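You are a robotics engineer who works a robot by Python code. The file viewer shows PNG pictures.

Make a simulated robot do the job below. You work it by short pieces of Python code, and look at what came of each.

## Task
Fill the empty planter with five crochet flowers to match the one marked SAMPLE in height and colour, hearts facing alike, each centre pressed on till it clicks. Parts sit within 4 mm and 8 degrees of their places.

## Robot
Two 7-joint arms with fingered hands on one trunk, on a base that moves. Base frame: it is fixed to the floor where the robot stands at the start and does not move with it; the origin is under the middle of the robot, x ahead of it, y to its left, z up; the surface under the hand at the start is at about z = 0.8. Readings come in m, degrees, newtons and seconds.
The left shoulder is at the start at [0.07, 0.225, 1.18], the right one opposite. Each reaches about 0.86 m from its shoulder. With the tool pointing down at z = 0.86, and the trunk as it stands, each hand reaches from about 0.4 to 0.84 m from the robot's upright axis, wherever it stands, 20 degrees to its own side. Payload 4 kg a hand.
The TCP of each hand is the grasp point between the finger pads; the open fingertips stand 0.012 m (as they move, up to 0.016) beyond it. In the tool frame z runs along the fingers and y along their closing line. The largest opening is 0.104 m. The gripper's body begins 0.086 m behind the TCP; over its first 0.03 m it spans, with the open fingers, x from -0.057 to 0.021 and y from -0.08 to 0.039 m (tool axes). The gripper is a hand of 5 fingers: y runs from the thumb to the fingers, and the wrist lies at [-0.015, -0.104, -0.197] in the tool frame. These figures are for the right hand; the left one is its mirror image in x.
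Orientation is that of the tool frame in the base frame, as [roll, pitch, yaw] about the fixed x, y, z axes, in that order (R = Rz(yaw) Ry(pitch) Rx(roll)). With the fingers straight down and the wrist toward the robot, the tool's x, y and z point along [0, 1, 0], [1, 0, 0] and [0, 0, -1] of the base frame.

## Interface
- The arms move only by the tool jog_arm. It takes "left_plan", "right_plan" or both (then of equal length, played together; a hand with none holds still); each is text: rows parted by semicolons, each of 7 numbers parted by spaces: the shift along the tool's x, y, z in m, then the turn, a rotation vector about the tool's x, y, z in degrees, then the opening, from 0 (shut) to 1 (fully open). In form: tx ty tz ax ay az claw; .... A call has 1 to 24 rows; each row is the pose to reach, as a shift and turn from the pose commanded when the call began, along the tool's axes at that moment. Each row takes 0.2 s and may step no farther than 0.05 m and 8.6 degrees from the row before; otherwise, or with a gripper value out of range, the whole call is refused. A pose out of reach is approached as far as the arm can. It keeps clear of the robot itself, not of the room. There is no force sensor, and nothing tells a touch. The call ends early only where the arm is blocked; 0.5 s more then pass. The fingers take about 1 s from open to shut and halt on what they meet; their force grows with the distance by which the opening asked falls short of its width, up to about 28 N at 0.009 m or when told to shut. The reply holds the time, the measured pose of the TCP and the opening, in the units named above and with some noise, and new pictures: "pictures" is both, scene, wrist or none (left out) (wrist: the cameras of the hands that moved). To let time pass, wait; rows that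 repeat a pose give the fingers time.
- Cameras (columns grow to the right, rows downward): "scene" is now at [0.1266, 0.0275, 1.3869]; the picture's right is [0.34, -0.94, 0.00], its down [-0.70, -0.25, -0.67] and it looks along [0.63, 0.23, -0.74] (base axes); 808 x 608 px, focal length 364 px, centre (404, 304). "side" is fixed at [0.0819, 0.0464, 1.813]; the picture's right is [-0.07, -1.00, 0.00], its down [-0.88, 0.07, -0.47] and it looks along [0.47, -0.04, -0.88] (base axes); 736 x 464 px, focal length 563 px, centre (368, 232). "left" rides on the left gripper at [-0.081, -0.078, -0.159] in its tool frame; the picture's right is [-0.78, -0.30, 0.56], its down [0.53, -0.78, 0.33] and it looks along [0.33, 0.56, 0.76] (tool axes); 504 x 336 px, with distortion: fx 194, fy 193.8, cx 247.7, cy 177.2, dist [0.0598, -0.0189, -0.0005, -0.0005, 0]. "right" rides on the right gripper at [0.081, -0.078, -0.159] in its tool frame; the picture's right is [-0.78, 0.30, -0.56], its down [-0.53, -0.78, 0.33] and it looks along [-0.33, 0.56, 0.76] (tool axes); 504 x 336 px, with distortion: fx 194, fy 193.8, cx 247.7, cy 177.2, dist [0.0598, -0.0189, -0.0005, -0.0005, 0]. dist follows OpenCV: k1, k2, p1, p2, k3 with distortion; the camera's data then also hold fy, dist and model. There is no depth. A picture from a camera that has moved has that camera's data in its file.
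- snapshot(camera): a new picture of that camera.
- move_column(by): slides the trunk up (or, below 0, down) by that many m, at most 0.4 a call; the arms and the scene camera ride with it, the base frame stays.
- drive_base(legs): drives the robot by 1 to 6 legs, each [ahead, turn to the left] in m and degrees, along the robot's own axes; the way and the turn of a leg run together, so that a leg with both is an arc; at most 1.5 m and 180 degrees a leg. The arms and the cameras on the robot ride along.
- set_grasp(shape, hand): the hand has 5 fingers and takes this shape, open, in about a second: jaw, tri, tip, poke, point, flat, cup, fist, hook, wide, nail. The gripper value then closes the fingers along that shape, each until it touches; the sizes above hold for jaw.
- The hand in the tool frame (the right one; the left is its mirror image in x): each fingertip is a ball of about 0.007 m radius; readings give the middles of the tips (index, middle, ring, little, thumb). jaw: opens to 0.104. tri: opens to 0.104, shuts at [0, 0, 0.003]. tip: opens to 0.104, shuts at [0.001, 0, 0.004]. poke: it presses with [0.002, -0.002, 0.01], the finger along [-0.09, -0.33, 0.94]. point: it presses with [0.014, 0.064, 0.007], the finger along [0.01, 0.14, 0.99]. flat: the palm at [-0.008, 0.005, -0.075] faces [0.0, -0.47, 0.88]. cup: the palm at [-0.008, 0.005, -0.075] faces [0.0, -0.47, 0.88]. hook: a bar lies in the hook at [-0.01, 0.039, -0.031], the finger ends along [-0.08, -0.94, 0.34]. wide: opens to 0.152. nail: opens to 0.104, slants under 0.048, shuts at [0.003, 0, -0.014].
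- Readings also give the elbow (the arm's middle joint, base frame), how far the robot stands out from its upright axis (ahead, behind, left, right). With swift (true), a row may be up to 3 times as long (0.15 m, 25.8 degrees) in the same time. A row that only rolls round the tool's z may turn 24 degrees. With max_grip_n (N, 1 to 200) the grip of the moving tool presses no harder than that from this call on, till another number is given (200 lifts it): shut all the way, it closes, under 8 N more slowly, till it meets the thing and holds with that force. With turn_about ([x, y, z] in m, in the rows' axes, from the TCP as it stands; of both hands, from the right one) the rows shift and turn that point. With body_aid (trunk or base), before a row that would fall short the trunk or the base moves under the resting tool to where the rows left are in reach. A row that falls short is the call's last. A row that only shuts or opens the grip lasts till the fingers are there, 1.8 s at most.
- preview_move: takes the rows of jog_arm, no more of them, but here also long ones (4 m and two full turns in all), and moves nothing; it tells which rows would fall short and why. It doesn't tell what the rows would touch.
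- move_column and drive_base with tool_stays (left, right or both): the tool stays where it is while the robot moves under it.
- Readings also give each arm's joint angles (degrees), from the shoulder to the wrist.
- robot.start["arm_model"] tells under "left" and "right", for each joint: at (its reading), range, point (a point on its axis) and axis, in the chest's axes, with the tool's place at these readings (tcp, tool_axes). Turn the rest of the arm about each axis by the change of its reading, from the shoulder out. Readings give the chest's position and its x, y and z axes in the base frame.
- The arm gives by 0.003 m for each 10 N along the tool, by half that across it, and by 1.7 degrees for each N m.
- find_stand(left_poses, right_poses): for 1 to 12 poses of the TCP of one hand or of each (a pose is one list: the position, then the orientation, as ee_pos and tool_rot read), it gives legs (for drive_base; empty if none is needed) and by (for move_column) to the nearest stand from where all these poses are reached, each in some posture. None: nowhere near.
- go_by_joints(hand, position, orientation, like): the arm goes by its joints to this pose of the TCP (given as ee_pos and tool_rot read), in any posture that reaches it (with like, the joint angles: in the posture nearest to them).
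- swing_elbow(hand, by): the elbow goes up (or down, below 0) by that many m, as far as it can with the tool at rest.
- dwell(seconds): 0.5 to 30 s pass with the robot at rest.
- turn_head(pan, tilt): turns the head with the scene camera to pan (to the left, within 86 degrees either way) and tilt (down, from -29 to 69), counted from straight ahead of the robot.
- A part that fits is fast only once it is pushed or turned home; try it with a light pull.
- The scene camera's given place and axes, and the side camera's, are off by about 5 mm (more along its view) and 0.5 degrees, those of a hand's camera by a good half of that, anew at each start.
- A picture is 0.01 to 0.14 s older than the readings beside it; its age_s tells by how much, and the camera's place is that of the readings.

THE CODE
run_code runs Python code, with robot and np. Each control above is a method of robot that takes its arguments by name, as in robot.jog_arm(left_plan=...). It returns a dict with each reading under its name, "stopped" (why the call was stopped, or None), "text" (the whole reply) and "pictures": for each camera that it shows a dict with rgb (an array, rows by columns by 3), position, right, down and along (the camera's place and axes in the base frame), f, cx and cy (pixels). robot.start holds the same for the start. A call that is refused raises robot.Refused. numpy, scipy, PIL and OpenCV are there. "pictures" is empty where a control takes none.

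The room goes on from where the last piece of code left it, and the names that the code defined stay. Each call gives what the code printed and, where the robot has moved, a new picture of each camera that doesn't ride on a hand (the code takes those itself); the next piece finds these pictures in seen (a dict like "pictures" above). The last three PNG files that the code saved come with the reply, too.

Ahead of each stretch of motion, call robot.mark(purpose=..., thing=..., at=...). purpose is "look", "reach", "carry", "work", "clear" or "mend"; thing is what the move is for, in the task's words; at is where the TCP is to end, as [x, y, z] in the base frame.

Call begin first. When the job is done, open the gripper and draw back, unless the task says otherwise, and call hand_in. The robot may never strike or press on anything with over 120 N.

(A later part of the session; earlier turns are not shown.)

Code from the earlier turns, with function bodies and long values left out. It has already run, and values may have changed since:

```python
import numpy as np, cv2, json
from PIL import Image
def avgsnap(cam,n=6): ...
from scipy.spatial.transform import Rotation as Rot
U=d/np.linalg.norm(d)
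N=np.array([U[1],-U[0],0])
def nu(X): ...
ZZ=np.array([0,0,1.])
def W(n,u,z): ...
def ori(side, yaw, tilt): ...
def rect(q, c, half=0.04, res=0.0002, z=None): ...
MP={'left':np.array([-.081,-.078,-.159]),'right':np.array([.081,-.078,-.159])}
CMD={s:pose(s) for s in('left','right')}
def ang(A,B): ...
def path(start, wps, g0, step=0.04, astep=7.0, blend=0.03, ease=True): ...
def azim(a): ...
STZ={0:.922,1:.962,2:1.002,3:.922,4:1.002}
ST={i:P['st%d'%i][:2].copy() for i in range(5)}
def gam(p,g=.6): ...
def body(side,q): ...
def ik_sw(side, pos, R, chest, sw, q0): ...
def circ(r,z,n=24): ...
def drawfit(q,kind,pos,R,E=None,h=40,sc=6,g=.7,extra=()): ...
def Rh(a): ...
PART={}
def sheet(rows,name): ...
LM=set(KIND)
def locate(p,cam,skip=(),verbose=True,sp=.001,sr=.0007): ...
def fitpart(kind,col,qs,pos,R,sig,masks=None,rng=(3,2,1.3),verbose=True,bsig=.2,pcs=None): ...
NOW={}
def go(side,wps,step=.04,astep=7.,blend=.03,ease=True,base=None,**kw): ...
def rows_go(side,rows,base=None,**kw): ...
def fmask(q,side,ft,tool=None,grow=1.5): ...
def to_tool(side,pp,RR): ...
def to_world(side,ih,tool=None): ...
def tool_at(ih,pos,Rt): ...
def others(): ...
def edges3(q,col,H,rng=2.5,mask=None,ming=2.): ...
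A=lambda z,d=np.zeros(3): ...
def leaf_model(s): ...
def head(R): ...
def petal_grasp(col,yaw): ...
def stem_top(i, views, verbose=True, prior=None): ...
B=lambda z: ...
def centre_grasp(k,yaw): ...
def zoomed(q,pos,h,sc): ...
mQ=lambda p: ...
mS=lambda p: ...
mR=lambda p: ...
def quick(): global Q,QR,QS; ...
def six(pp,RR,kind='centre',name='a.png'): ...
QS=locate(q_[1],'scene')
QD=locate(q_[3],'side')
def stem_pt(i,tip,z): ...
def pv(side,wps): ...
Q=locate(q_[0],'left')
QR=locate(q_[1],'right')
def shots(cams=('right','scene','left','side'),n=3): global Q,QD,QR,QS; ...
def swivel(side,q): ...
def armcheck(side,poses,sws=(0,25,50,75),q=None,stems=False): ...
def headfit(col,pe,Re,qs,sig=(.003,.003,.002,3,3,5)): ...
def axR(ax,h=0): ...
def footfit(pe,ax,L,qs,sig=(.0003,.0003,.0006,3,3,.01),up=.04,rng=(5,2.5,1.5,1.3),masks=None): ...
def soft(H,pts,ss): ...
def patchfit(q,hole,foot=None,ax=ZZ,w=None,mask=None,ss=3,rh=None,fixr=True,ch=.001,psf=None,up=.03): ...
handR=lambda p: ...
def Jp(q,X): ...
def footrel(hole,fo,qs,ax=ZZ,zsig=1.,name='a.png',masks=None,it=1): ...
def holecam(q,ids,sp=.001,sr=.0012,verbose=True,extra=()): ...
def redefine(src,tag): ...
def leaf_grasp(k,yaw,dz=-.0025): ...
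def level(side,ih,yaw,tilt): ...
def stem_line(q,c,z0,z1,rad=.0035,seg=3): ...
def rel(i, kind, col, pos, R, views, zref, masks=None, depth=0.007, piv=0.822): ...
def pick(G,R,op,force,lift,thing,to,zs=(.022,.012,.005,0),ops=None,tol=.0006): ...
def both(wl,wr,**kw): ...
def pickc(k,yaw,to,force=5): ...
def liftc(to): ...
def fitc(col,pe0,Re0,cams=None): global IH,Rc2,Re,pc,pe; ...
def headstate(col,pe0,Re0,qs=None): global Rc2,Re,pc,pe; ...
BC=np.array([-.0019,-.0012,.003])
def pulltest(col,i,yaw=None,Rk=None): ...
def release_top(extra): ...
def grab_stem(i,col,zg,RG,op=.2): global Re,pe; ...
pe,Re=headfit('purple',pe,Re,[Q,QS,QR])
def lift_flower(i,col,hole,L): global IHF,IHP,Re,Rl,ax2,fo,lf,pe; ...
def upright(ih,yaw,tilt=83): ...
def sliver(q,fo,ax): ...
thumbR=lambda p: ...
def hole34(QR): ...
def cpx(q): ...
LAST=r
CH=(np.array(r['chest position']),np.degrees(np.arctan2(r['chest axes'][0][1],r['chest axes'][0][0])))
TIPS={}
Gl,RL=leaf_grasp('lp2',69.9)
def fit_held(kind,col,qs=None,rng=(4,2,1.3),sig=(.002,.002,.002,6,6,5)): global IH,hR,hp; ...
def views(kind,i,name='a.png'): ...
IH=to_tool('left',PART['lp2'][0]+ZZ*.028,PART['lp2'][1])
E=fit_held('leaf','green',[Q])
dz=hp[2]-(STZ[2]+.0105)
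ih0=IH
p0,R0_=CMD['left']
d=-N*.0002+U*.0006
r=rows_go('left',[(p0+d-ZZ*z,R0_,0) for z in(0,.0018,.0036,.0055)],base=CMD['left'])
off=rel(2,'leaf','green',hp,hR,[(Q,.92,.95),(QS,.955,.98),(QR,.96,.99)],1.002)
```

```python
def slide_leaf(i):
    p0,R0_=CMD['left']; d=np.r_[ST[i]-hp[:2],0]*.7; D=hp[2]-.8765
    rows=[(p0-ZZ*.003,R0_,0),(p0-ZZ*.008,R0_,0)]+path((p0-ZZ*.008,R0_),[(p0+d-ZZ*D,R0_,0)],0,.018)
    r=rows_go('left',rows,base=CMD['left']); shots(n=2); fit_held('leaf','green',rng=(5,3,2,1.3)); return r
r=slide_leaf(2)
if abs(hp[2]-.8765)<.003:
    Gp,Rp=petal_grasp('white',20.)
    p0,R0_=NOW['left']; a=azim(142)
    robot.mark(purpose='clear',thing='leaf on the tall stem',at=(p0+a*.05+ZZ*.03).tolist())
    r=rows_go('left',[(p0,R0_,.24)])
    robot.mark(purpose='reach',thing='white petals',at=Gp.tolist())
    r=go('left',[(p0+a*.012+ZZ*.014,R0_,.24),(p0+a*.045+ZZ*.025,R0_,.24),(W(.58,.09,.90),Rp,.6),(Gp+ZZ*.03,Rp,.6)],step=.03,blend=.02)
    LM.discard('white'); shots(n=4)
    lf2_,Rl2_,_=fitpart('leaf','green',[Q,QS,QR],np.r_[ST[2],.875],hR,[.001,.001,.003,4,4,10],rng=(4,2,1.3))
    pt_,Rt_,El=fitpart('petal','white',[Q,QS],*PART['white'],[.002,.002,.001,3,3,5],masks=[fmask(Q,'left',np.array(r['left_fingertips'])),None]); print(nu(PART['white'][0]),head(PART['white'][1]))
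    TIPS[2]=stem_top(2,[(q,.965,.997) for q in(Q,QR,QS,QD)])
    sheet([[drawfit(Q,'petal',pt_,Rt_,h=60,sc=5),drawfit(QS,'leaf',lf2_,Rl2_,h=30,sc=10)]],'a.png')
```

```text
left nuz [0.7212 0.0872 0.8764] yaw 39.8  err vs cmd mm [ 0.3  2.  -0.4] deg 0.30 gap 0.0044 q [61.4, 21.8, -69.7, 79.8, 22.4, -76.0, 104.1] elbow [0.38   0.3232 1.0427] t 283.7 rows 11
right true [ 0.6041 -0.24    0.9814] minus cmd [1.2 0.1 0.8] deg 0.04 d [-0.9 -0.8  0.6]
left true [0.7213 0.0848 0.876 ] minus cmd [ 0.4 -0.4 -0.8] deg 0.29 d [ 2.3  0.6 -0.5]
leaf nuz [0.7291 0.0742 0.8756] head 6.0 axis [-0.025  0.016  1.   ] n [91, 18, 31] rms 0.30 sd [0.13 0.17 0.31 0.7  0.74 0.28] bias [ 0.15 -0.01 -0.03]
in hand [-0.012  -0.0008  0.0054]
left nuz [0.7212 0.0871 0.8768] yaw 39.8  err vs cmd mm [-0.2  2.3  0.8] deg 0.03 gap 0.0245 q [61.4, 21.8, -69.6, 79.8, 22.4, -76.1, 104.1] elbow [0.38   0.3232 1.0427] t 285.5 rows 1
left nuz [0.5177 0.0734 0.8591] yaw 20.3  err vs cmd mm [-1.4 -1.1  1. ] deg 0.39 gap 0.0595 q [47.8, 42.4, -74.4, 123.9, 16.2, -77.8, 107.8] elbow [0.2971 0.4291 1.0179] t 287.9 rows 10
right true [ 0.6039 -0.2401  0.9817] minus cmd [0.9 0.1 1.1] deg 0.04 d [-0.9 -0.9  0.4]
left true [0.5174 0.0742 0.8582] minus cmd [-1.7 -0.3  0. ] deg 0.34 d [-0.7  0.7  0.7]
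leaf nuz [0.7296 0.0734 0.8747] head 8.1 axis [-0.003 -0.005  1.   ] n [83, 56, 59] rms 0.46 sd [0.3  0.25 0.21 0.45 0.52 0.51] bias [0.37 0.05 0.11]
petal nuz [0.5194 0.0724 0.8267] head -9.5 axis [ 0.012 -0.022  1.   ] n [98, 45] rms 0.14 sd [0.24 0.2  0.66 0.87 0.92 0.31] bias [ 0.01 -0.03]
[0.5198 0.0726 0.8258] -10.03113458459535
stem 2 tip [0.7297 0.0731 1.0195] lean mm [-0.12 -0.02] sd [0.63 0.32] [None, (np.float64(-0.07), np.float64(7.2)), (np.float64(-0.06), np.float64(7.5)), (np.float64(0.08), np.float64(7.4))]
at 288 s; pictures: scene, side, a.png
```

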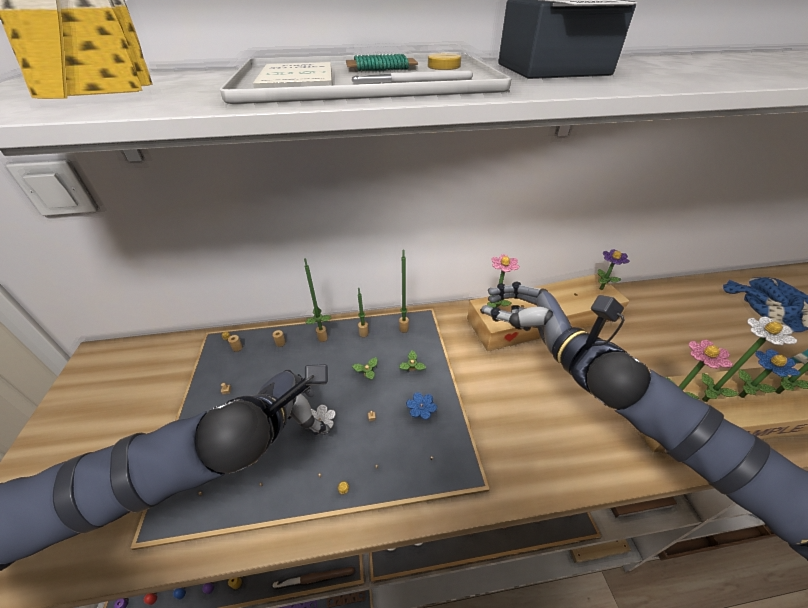

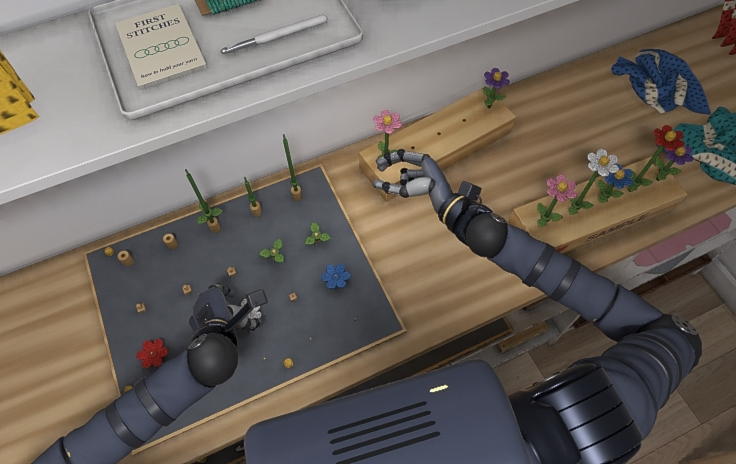

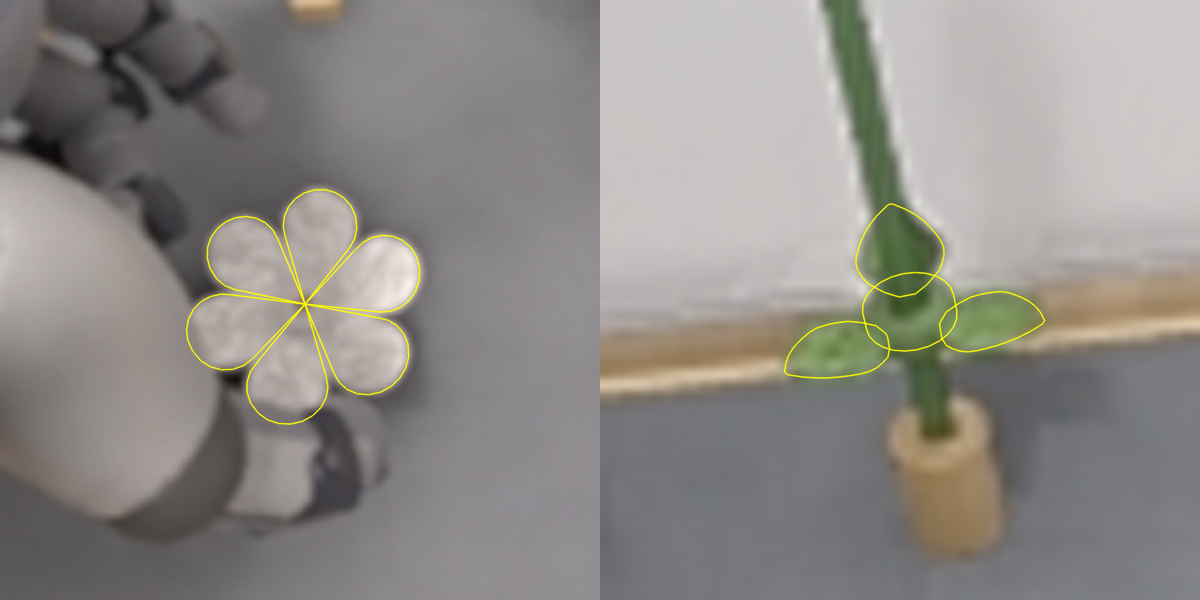

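```python
PART['white']=(W(.5196,.0725,.8258),PART['white'][1]); Gp,Rp=petal_grasp('white',20.2)
r=pick(Gp,Rp,.6,5,.03,'white petals',np.r_[ST[2],STZ[2]+.01],zs=(.02,.011,.004,0))
shots(('left','scene')); IH=to_tool('left',PART['white'][0]+ZZ*.03,PART['white'][1]); E=fit_held('petal','white',[Q,QS])
if len(E[0])>60 and abs(hp[2]-.856)<.004 and r['left_finger_gap']>.04:
    IHm=IH; RT=level('left',IH,9,25); T=TIPS[2]+ZZ*.014-RT@IH[0]; print(nu(T))
    wl=[(W(.57,.075,.95),RT,0),(W(.64,.075,1.028),RT,0),(T-N*.04+ZZ*.003,RT,0),(T,RT,0)]
    print(pv('left',wl))
    r=go('left',wl,step=.035,blend=.03)
    shots(n=4); fit_held('petal','white'); views('petal',2)
    off=rel(2,'petal','white',hp,hR,[(Q,.90,.935),(QS,.955,.985),(QR,.96,.998)],1.0195,depth=.008)
```

```text
left nuz [0.5208 0.0751 0.83  ] yaw 20.2  err vs cmd mm [1.9 0.7 1.8] deg 0.10 gap 0.0595 q [45.8, 42.1, -76.6, 120.4, 12.8, -73.8, 109.1] elbow [0.2895 0.4237 1.0107] t 289.2 rows 4
left true [0.5199 0.0753 0.8289] minus cmd [1.  0.9 0.8] deg 0.06 d [-0.1  1.2  0.4]
off mm [-0.95 -0.94 -0.77]
left nuz [0.5195 0.0729 0.828 ] yaw 20.3  err vs cmd mm [ 0.5 -1.4 -0.2] deg 0.16 gap 0.0481 q [45.6, 41.8, -76.6, 120.4, 12.5, -74.0, 109.2] elbow [0.2946 0.4234 1.0083] t 290.6 rows 2
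[0.0001, 0.031, 0.0041] [0.0003, -0.032, 0.0032]
left nuz [0.52   0.0733 0.8585] yaw 20.2  err vs cmd mm [ 1.1 -1.1  0.3] deg 0.11 gap 0.0481 q [47.8, 42.1, -74.4, 123.5, 16.3, -77.7, 107.7] elbow [0.2951 0.4243 1.0155] t 291.9 rows 4
left true [0.5191 0.0735 0.8576] minus cmd [ 0.2 -0.9 -0.5] deg 0.10 d [-0.1  1.1  0.3]
petal nuz [0.5199 0.0728 0.8565] head -9.2 axis [-0.005 -0.013  1.   ] n [91, 34] rms 0.19 sd [0.3  0.26 0.84 0.8  0.95 0.3 ] bias [-0.05  0.08]
in hand [-0.0004  0.0005  0.0014]
[0.7291 0.0739 1.0346]
every row is in reach
left nuz [0.7306 0.0722 1.0349] yaw 8.9  err vs cmd mm [ 1.5 -1.8  0.3] deg 0.32 gap 0.0481 q [77.3, 28.4, -64.6, 79.4, 56.2, -67.2, 65.4] elbow [0.3974 0.3596 1.1262] t 294.4 rows 11
right true [ 0.6041 -0.2401  0.9815] minus cmd [1.2 0.  0.9] deg 0.04 d [-1.  -0.9  0.4]
left true [0.7308 0.0727 1.0337] minus cmd [ 1.7 -1.3 -0.9] deg 0.32 d [-0.3  0.5  1.2]
petal nuz [0.7308 0.073  1.0339] head -19.9 axis [ 0.025 -0.084  0.996] n [67, 22, 22] rms 0.33 sd [0.17 0.15 0.4  0.99 0.77 0.35] bias [0.25 0.04 0.2 ]
in hand [ 0.0002  0.0001 -0.0003]
left no stem
scene az 10 part 0.49 stem 0.13 [0.04 0.11 0.15] n 48
right az 55 part 0.18 stem -0.02 [-0.01 -0.01 -0.03] n 43
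part - stem mm [-0.01 -0.36] stem lean [-0.12 -0.14] sd [0.48 0.31]
at 294 s; pictures: scene, side, a.png
```

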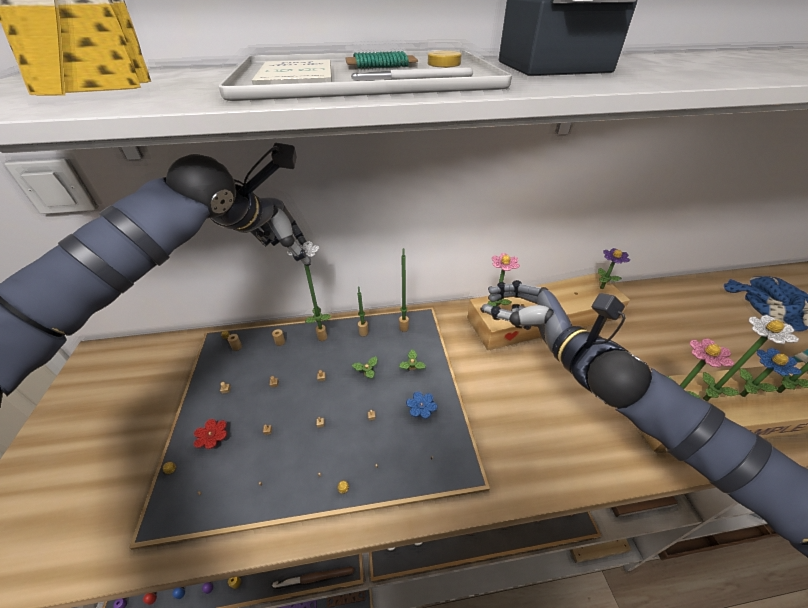

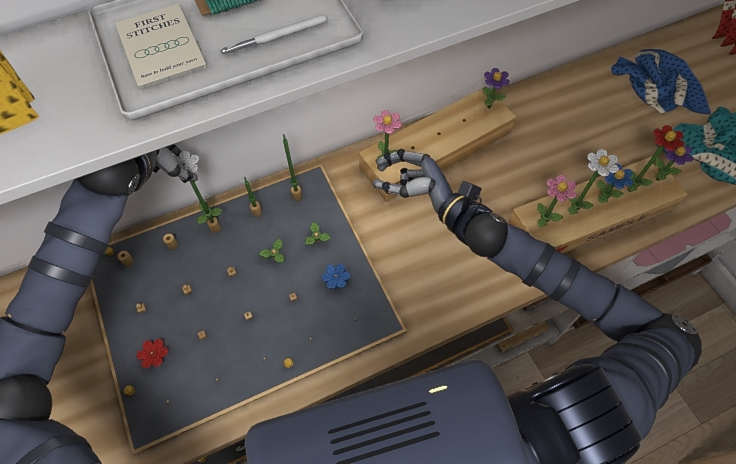

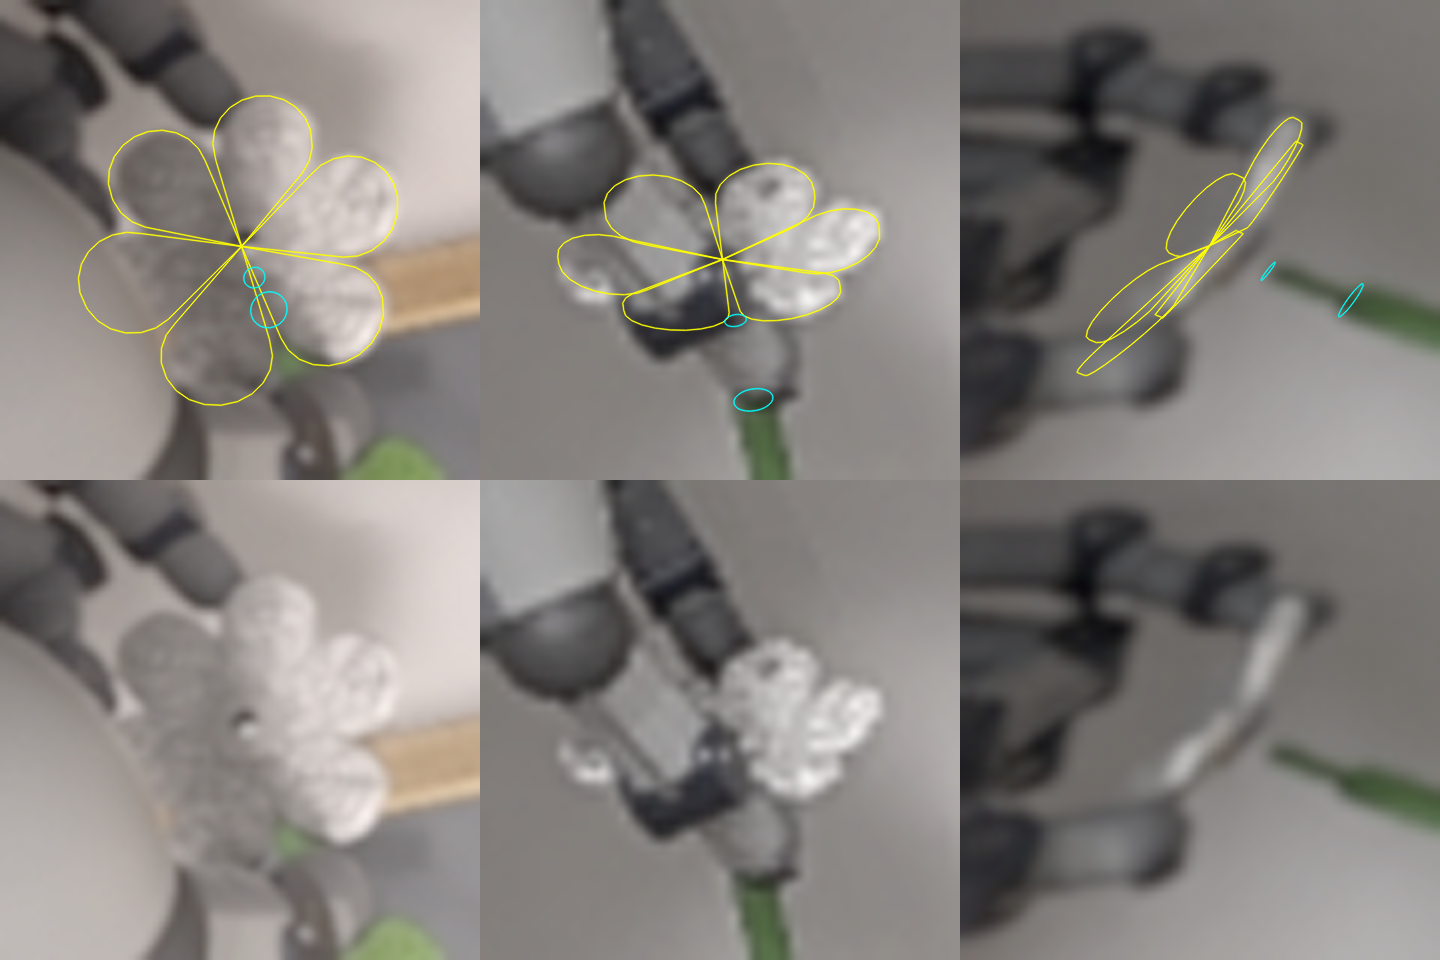

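```python
ray_=IHm[0]-MP['left']; ray_/=np.linalg.norm(ray_)
rows=[]
for t in(0,.0015,.003,.0045):
    pg,Rg=to_world('left',(IHm[0]+ray_*t,IHm[1])); print(t,nu(pg),nu(Rg[:,2]))
    rows.append([drawfit(QS,'petal',pg,Rg,h=20,sc=10,g=.8),drawfit(QR,'petal',pg,Rg,h=25,sc=8,g=.8)])
rows=[rows[0]+rows[1],rows[2]+rows[3]]
pg,Rg=to_world('left',IHm)
sheet(rows+[[drawfit(Q,'petal',pg,Rg,h=40,sc=8)]],'a.png')
```

```text
0 [0.7314 0.0718 1.0326] [ 0.0035 -0.0042  1.    ]
0.0015 [0.732  0.0719 1.0312] [ 0.0035 -0.0042  1.    ]
0.003 [0.7326 0.0721 1.0298] [ 0.0035 -0.0042  1.    ]
0.0045 [0.7331 0.0722 1.0284] [ 0.0035 -0.0042  1.    ]
at 294 s; pictures: a.png
```

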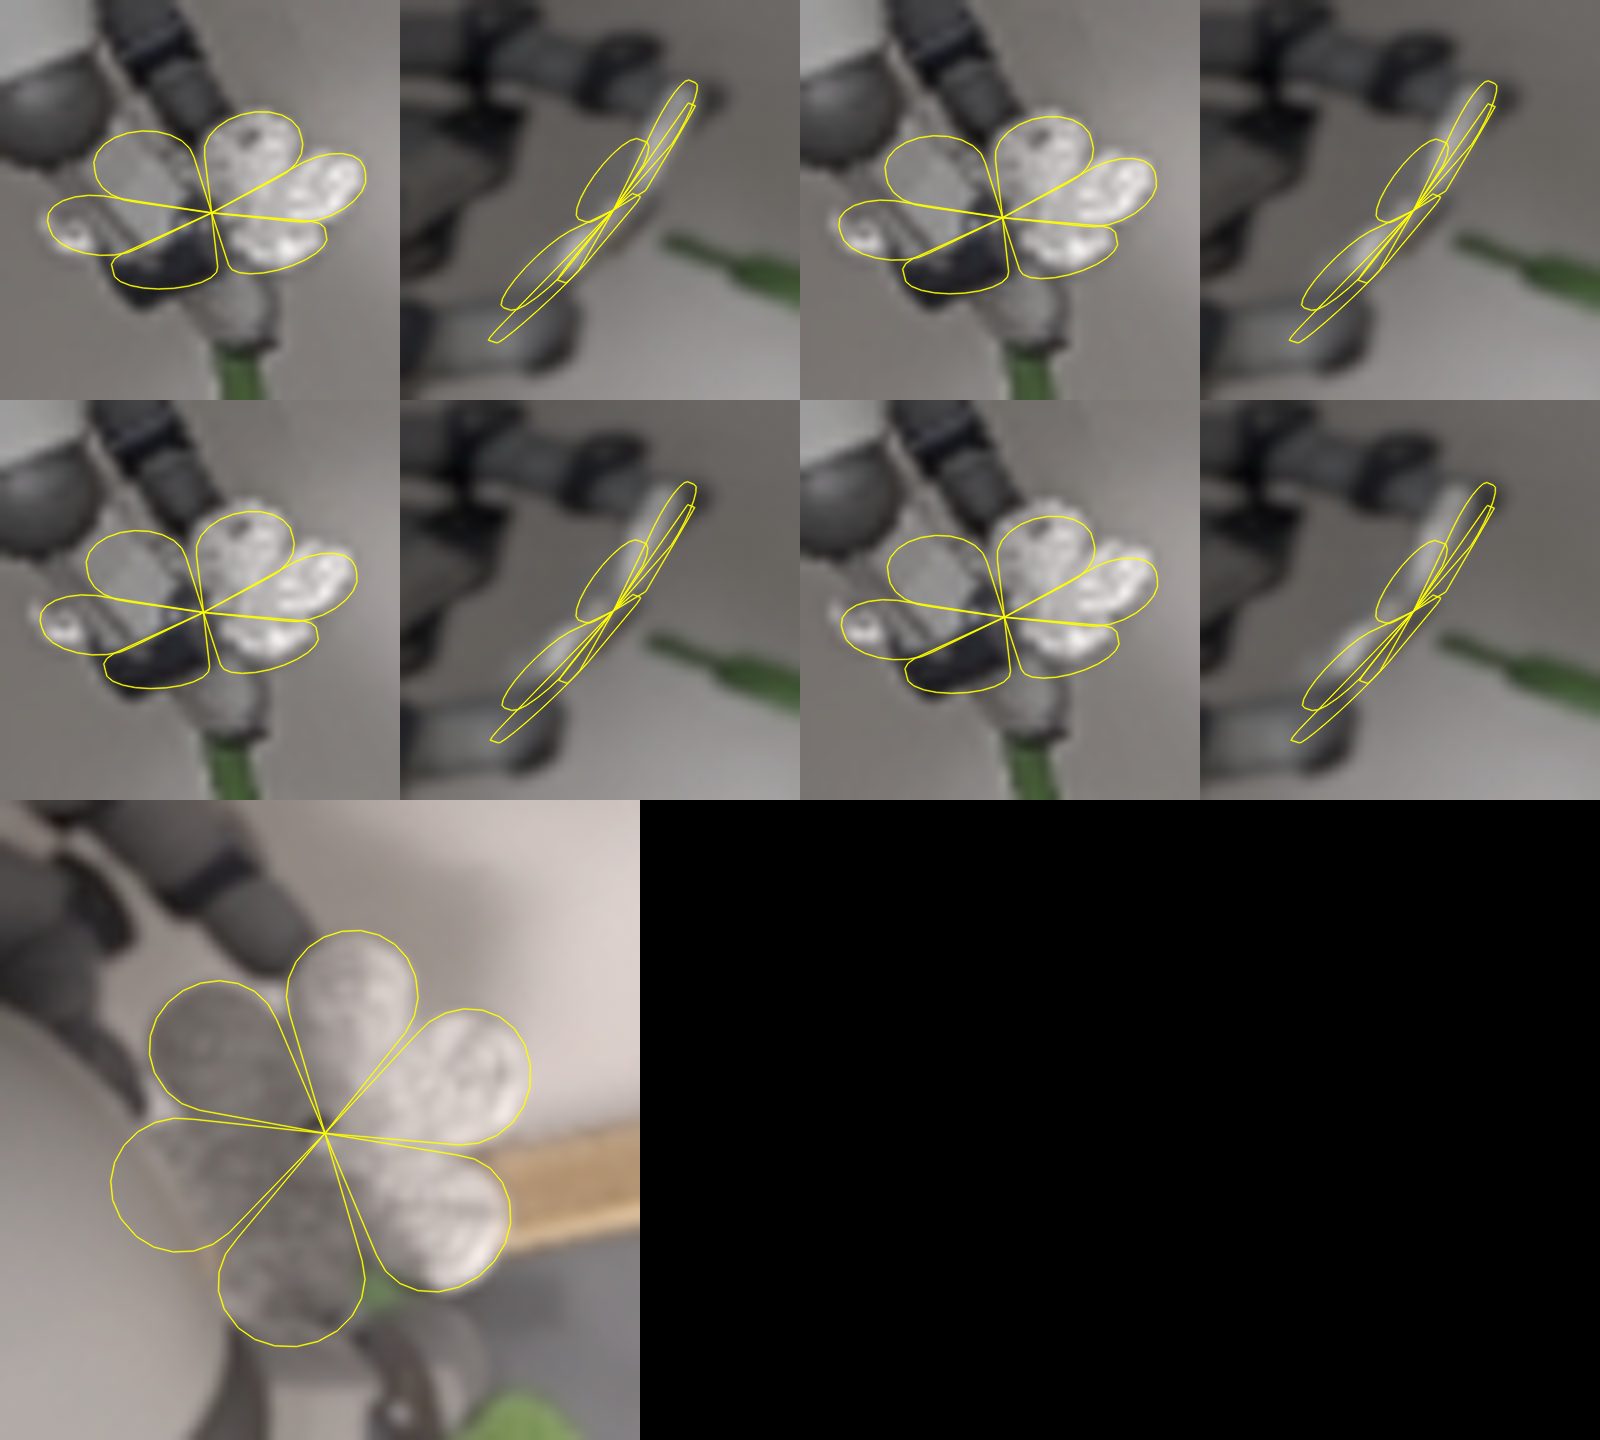

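```python
IH=IHm; Qa=Q
p0,R0_=CMD['left']; d=-N*.0016+U*.0009
r=rows_go('left',[(p0+d*k-ZZ*z,R0_,0) for k,z in((.8,.001),(1,.003),(1,.006),(1,.009),(1,.012))],base=CMD['left'])
shots(n=3); hp,hR=to_world('left',IH); print(nu(hp)); views('petal',2)
TIPS[2]=stem_top(2,[(QS,.955,.98),(QR,.96,.995),(QD,.94,.97)])
```

```text
left nuz [0.7297 0.0754 1.0224] yaw 8.9  err vs cmd mm [ 2.2  0.6 -0.2] deg 0.35 gap 0.0481 q [75.9, 28.9, -64.8, 80.2, 55.2, -66.2, 66.0] elbow [0.3891 0.3613 1.1179] t 295.8 rows 5
right true [ 0.6041 -0.24    0.9815] minus cmd [1.1 0.1 0.9] deg 0.04 d [-0.9 -0.8  0.5]
left true [0.7293 0.0732 1.0223] minus cmd [ 1.8 -1.6 -0.3] deg 0.31 d [ 2.  -0.3 -0.2]
[0.7299 0.0724 1.0212]
stem 2 tip [0.7299 0.0731 1.0195] lean mm [ 0.09 -0.06] sd [0.65 0.36] [(np.float64(0.12), np.float64(7.7)), (np.float64(0.09), np.float64(7.3)), (np.float64(-0.02), np.float64(7.4))]
at 296 s; pictures: scene, side, a.png
```

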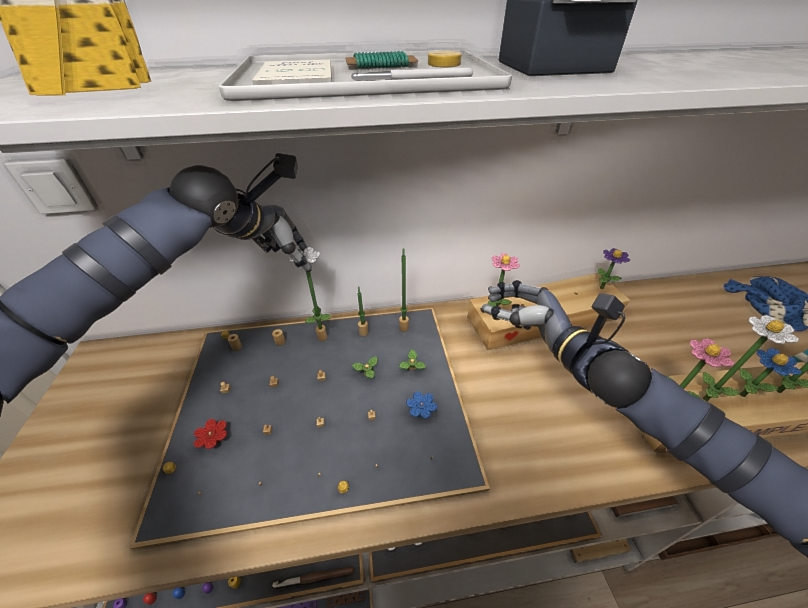

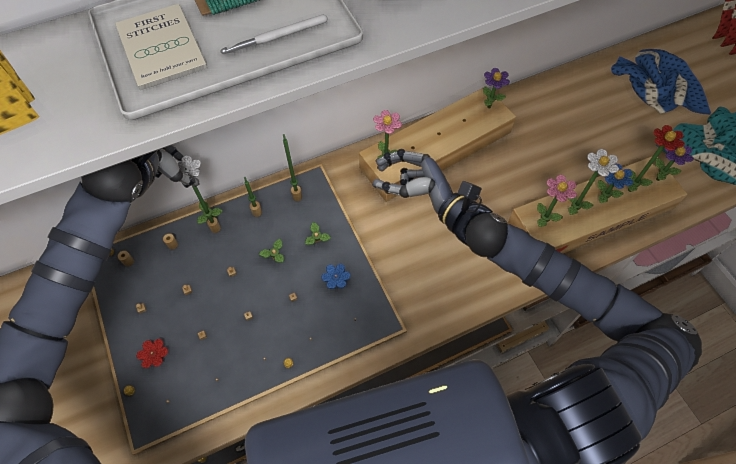

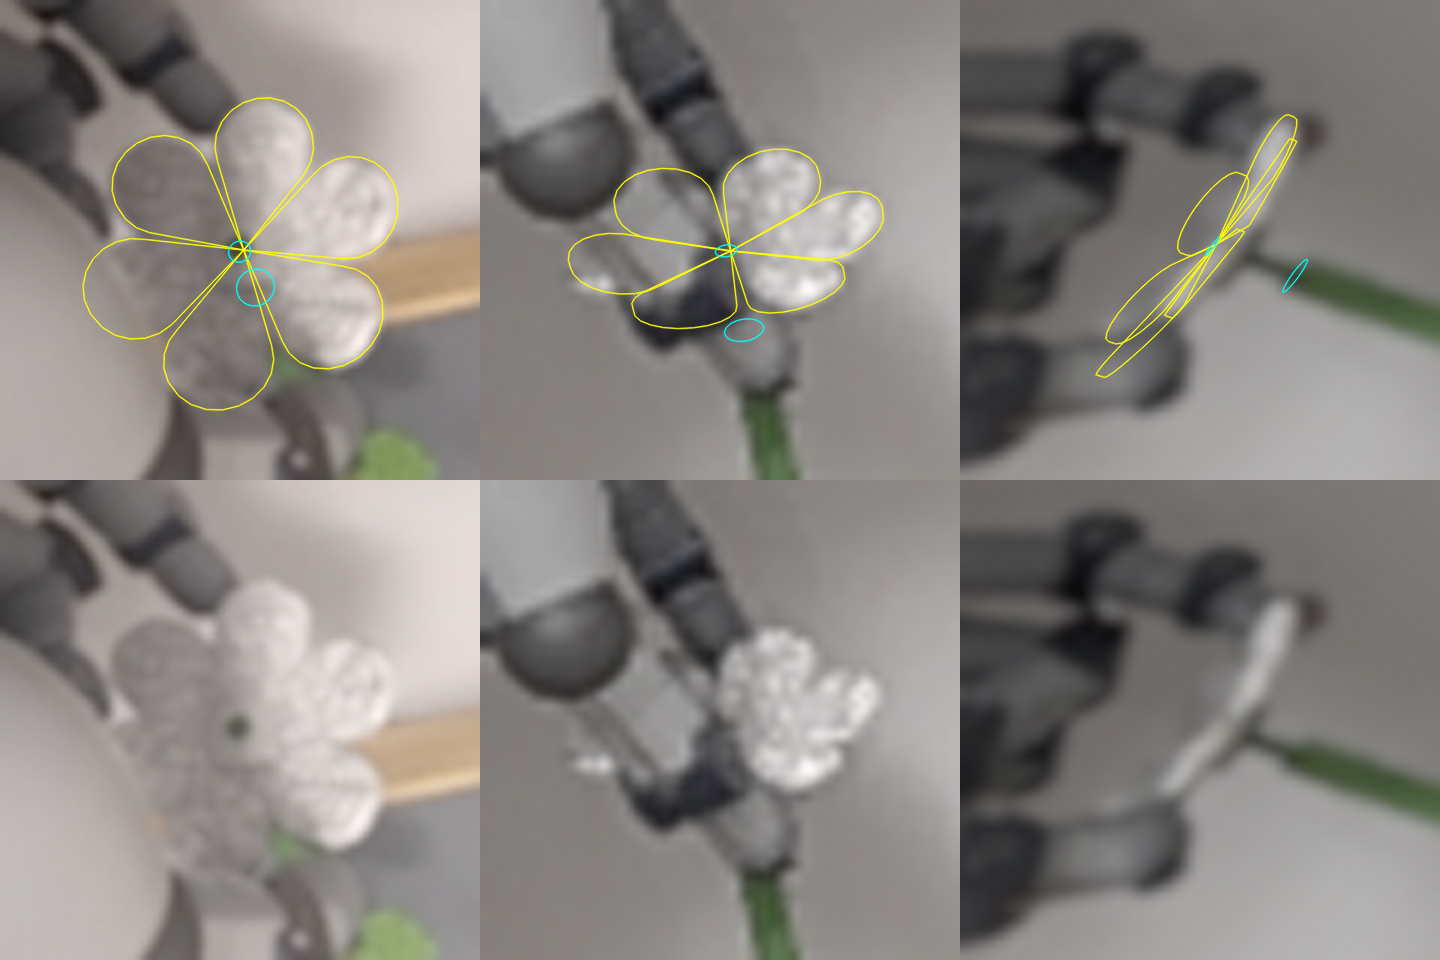

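```python
def seat_petal(i,col,hp):
    global pe,Re
    p0,R0_=CMD['left']; D=hp[2]-(STZ[i]+.0083)
    r=rows_go('left',[(p0-ZZ*D*k,R0_,0) for k in(.3,.6,.87,1)],base=CMD['left']); p0=CMD['left'][0]
    robot.mark(purpose='clear',thing='%s petals'%col,at=(p0+ZZ*.028).tolist())
    r=rows_go('left',[(p0,R0_,.6),(p0+ZZ*.01,R0_,.6),(p0+ZZ*.027,R0_,.6)],base=CMD['left']); shots(n=4)
    ft=np.array(r['left_fingertips']); qs=[Q,QS,QR]
    pe,Re,El=fitpart('petal',col,qs,np.r_[ST[i],STZ[i]+.0078],Rh(head(hR)),[.002,.002,.001,1.5,1.5,5],masks=[fmask(q,'left',ft,tool=NOW['left']) for q in qs],rng=(3,2,1.3))
    sheet([[drawfit(Q,'petal',pe,Re,h=40,sc=6),drawfit(QS,'petal',pe,Re,h=24,sc=10),drawfit(QR,'petal',pe,Re,h=30,sc=8)],[drawfit(Q,None,pe,Re,h=40,sc=6),drawfit(QS,None,pe,Re,h=24,sc=10),drawfit(QR,None,pe,Re,h=30,sc=8)]],'a.png')
seat_petal(2,'white',hp)
TIPS[2]=stem_top(2,[(QS,.955,.98),(QR,.96,.995),(QD,.94,.97)])
def cori(yaw,tilt=25,roll=4.):
    a=azim(yaw); return Rot.from_rotvec(np.cross(a,ZZ)*np.radians(roll)).as_matrix()@ori('left',yaw,tilt)
print(nu(cori(0)[:,1]))
pc0_,_,_=fitpart('centre','yellow',[Q,QS,QR,QD],*PART['c0'],[.002,.002,.0004,1,1,.1])
for y in(80,90,100):
    R_=cori(y); G=np.r_[pc0_[:2],.8172]-R_@BC
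    print(y,pv('left',[(W(.68,.17,1.03),ori('left',35,25),.3),(W(.70,.28,.93),R_,.3),(G+ZZ*.04,R_,.25),(G,R_,.25)]))
    qq,e=ik_sw('left',G,R_,CH,45,np.array(LAST['left_joint angles'])); print(qq.round(0),e,body('left',qq))
sheet([[rect(QS,pc0_,.07,.0003,z=.81),rect(QD,pc0_,.07,.0003,z=.81),rect(Q,pc0_,.07,.0003,z=.81)]],'b.png')
```

```text
left nuz [0.7289 0.0742 1.0137] yaw 9.1  err vs cmd mm [ 1.4 -0.7  2. ] deg 0.24 gap 0.0481 q [75.1, 29.2, -65.9, 80.3, 54.7, -64.7, 66.6] elbow [0.3909 0.361  1.1163] t 296.9 rows 4
left nuz [0.7292 0.0745 1.0409] yaw 9.0  err vs cmd mm [ 1.7 -0.3  2.2] deg 0.26 gap 0.0609 q [77.5, 28.7, -64.6, 80.0, 56.3, -67.4, 65.8] elbow [0.3932 0.364  1.1277] t 298.8 rows 3
right true [ 0.604  -0.2401  0.9816] minus cmd [1. 0. 1.] deg 0.04 d [-1.  -0.8  0.4]
left true [0.7292 0.0734 1.0398] minus cmd [ 1.7 -1.4  1.2] deg 0.24 d [1.2 0.3 0.8]
petal nuz [0.7286 0.0731 1.0112] head -20.3 axis [-0.005 -0.017  1.   ] n [56, 55, 61] rms 0.25 sd [0.14 0.14 0.12 0.51 0.4  0.38] bias [-0.21 -0.06 -0.02]
stem 2 tip [0.7295 0.073  1.0195] lean mm [-0.32 -0.1 ] sd [0.65 0.36] [(np.float64(0.09), np.float64(7.6)), (np.float64(-0.21), np.float64(7.4)), (np.float64(0.01), np.float64(7.5))]
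[0.9976 0.     0.0698]
centre nuz [0.7659 0.2826 0.8089] head -0.0 axis [-0.002 -0.003  1.   ] n [14, 20, 16, 26] rms 0.24 sd [0.25 0.31 0.33 0.99 0.98 0.1 ] bias [-0.13 -0.13 -0.14 -0.01]
80 every row is in reach
[ 51.  16. -44.  56.  -5. -81. 115.] 1.7792434192642759e-09 {'tcp': array([0.7631, 0.2842, 0.8192]), 'cam': array([0.7536, 0.1942, 0.9917]), 'wrist': array([0.6475, 0.1865, 0.9839]), 'elbow': array([0.3576, 0.2978, 0.9924]), 'thumb': array([0.7527, 0.2252, 0.815 ]), 'fing': array([0.7566, 0.3518, 0.8153])}
90 every row is in reach
[ 55.  12. -46.  47.  -5. -85. 123.] 4.440892098500626e-13 {'tcp': array([0.7629, 0.2837, 0.8192]), 'cam': array([0.7691, 0.1934, 0.9917]), 'wrist': array([0.666 , 0.1674, 0.9839]), 'elbow': array([0.3745, 0.2721, 1.0075]), 'thumb': array([0.7629, 0.2238, 0.815 ]), 'fing': array([0.7448, 0.3491, 0.8153])}
100 every row is in reach
[ 60.   6. -47.  34.  -5. -87. 131.] 2.9976021664879227e-12 {'tcp': array([0.7628, 0.2831, 0.8192]), 'cam': array([0.7845, 0.1953, 0.9917]), 'wrist': array([0.6875, 0.1518, 0.9839]), 'elbow': array([0.3929, 0.238 , 1.0317]), 'thumb': array([0.7732, 0.2242, 0.815 ]), 'fing': array([0.7335, 0.3444, 0.8153])}
at 299 s; pictures: scene, side, a.png, b.png
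```

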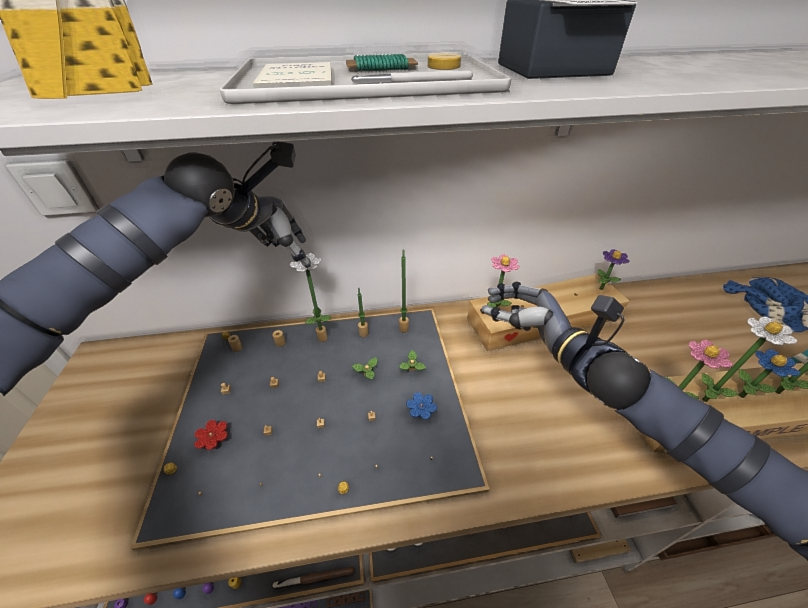

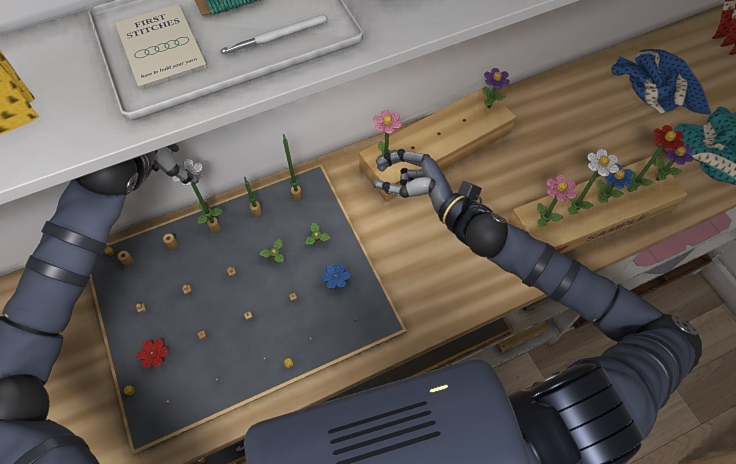

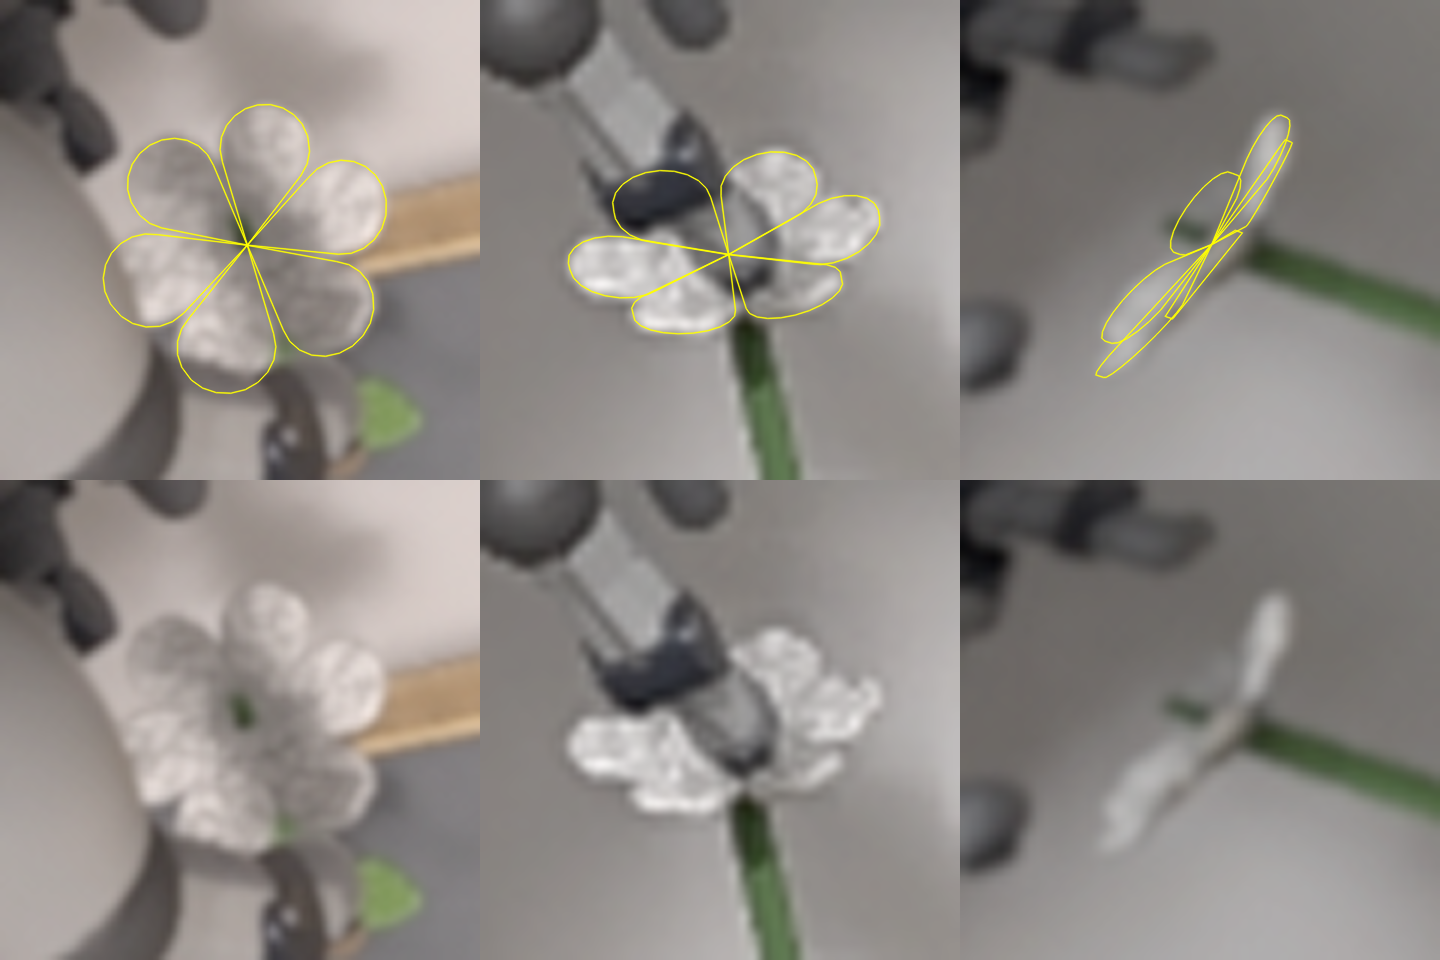

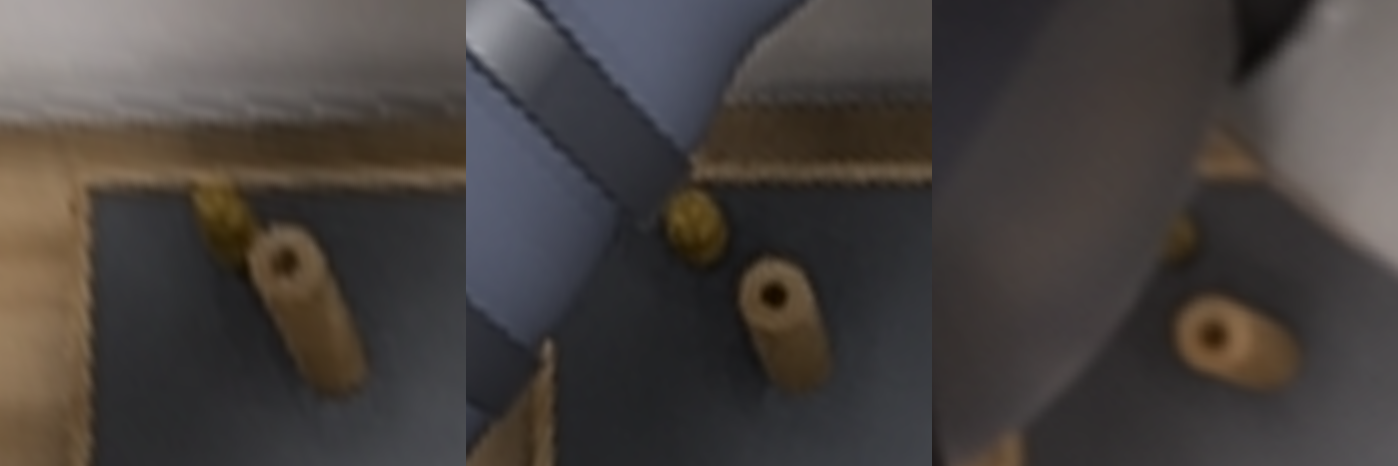

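```python
pe0,Re0=pe,Re
PART['c0']=(pc0_,np.eye(3)); Rc_=cori(88); Gc=np.r_[pc0_[:2],.8172]-Rc_@BC
robot.mark(purpose='reach',thing='yellow centre',at=Gc.tolist())
wl=[(W(.705,.16,1.035),ori('left',30,25),.5),(W(.735,.27,.935),Rc_,.3),(Gc+ZZ*.055,Rc_,.26),(Gc+ZZ*.03,Rc_,.26)]
print(pv('left',wl+[(Gc,Rc_,.26)]))
r=go('left',wl,blend=.035)
shots(('left','scene','right'))
pc,Rc2,El=fitpart('centre','yellow',[Q],*PART['c0'],[.002,.002,.0003,1,1,.1],masks=[fmask(Q,'left',np.array(r['left_fingertips']))])
Image.fromarray(cv2.resize(gam(Q,.6)['rgb'],None,fx=2,fy=2,interpolation=cv2.INTER_CUBIC)).save('b.png')
sheet([[drawfit(Q,None,pc,Re,h=60,sc=5),drawfit(Q,'centre',pc,Rc2,h=20,sc=15)]],'a.png'); locate(avgsnap('left',3),'left')['d']
```

```text
every row is in reach
left nuz [0.7625 0.2842 0.8474] yaw 87.7  err vs cmd mm [-0.4  0.5 -1.8] deg 0.46 gap 0.028 q [65.0, 20.7, -71.4, 54.1, 18.8, -86.9, 130.9] elbow [0.3904 0.3156 1.0572] t 302.6 rows 16
left true [0.7629 0.2829 0.8469] minus cmd [-0.  -0.9 -2.3] deg 0.46 d [ 0.9  1.1 -0.3]
right true [ 0.6041 -0.24    0.9816] minus cmd [1.1 0.1 1. ] deg 0.03 d [-0.9 -0.8  0.5]
centre nuz [0.766  0.2837 0.8089] head -20.6 axis [0.001 0.    1.   ] n [21] rms 0.10 sd [0.21 0.36 0.3  1.   0.99 0.1 ] bias [0.03]
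locate left [ 0.9   1.12 -0.34] [-0.01  0.01 -0.  ] sd [0.37 0.52 0.91] res 0.13 ho0
at 303 s; pictures: scene, side, b.png, a.png
```

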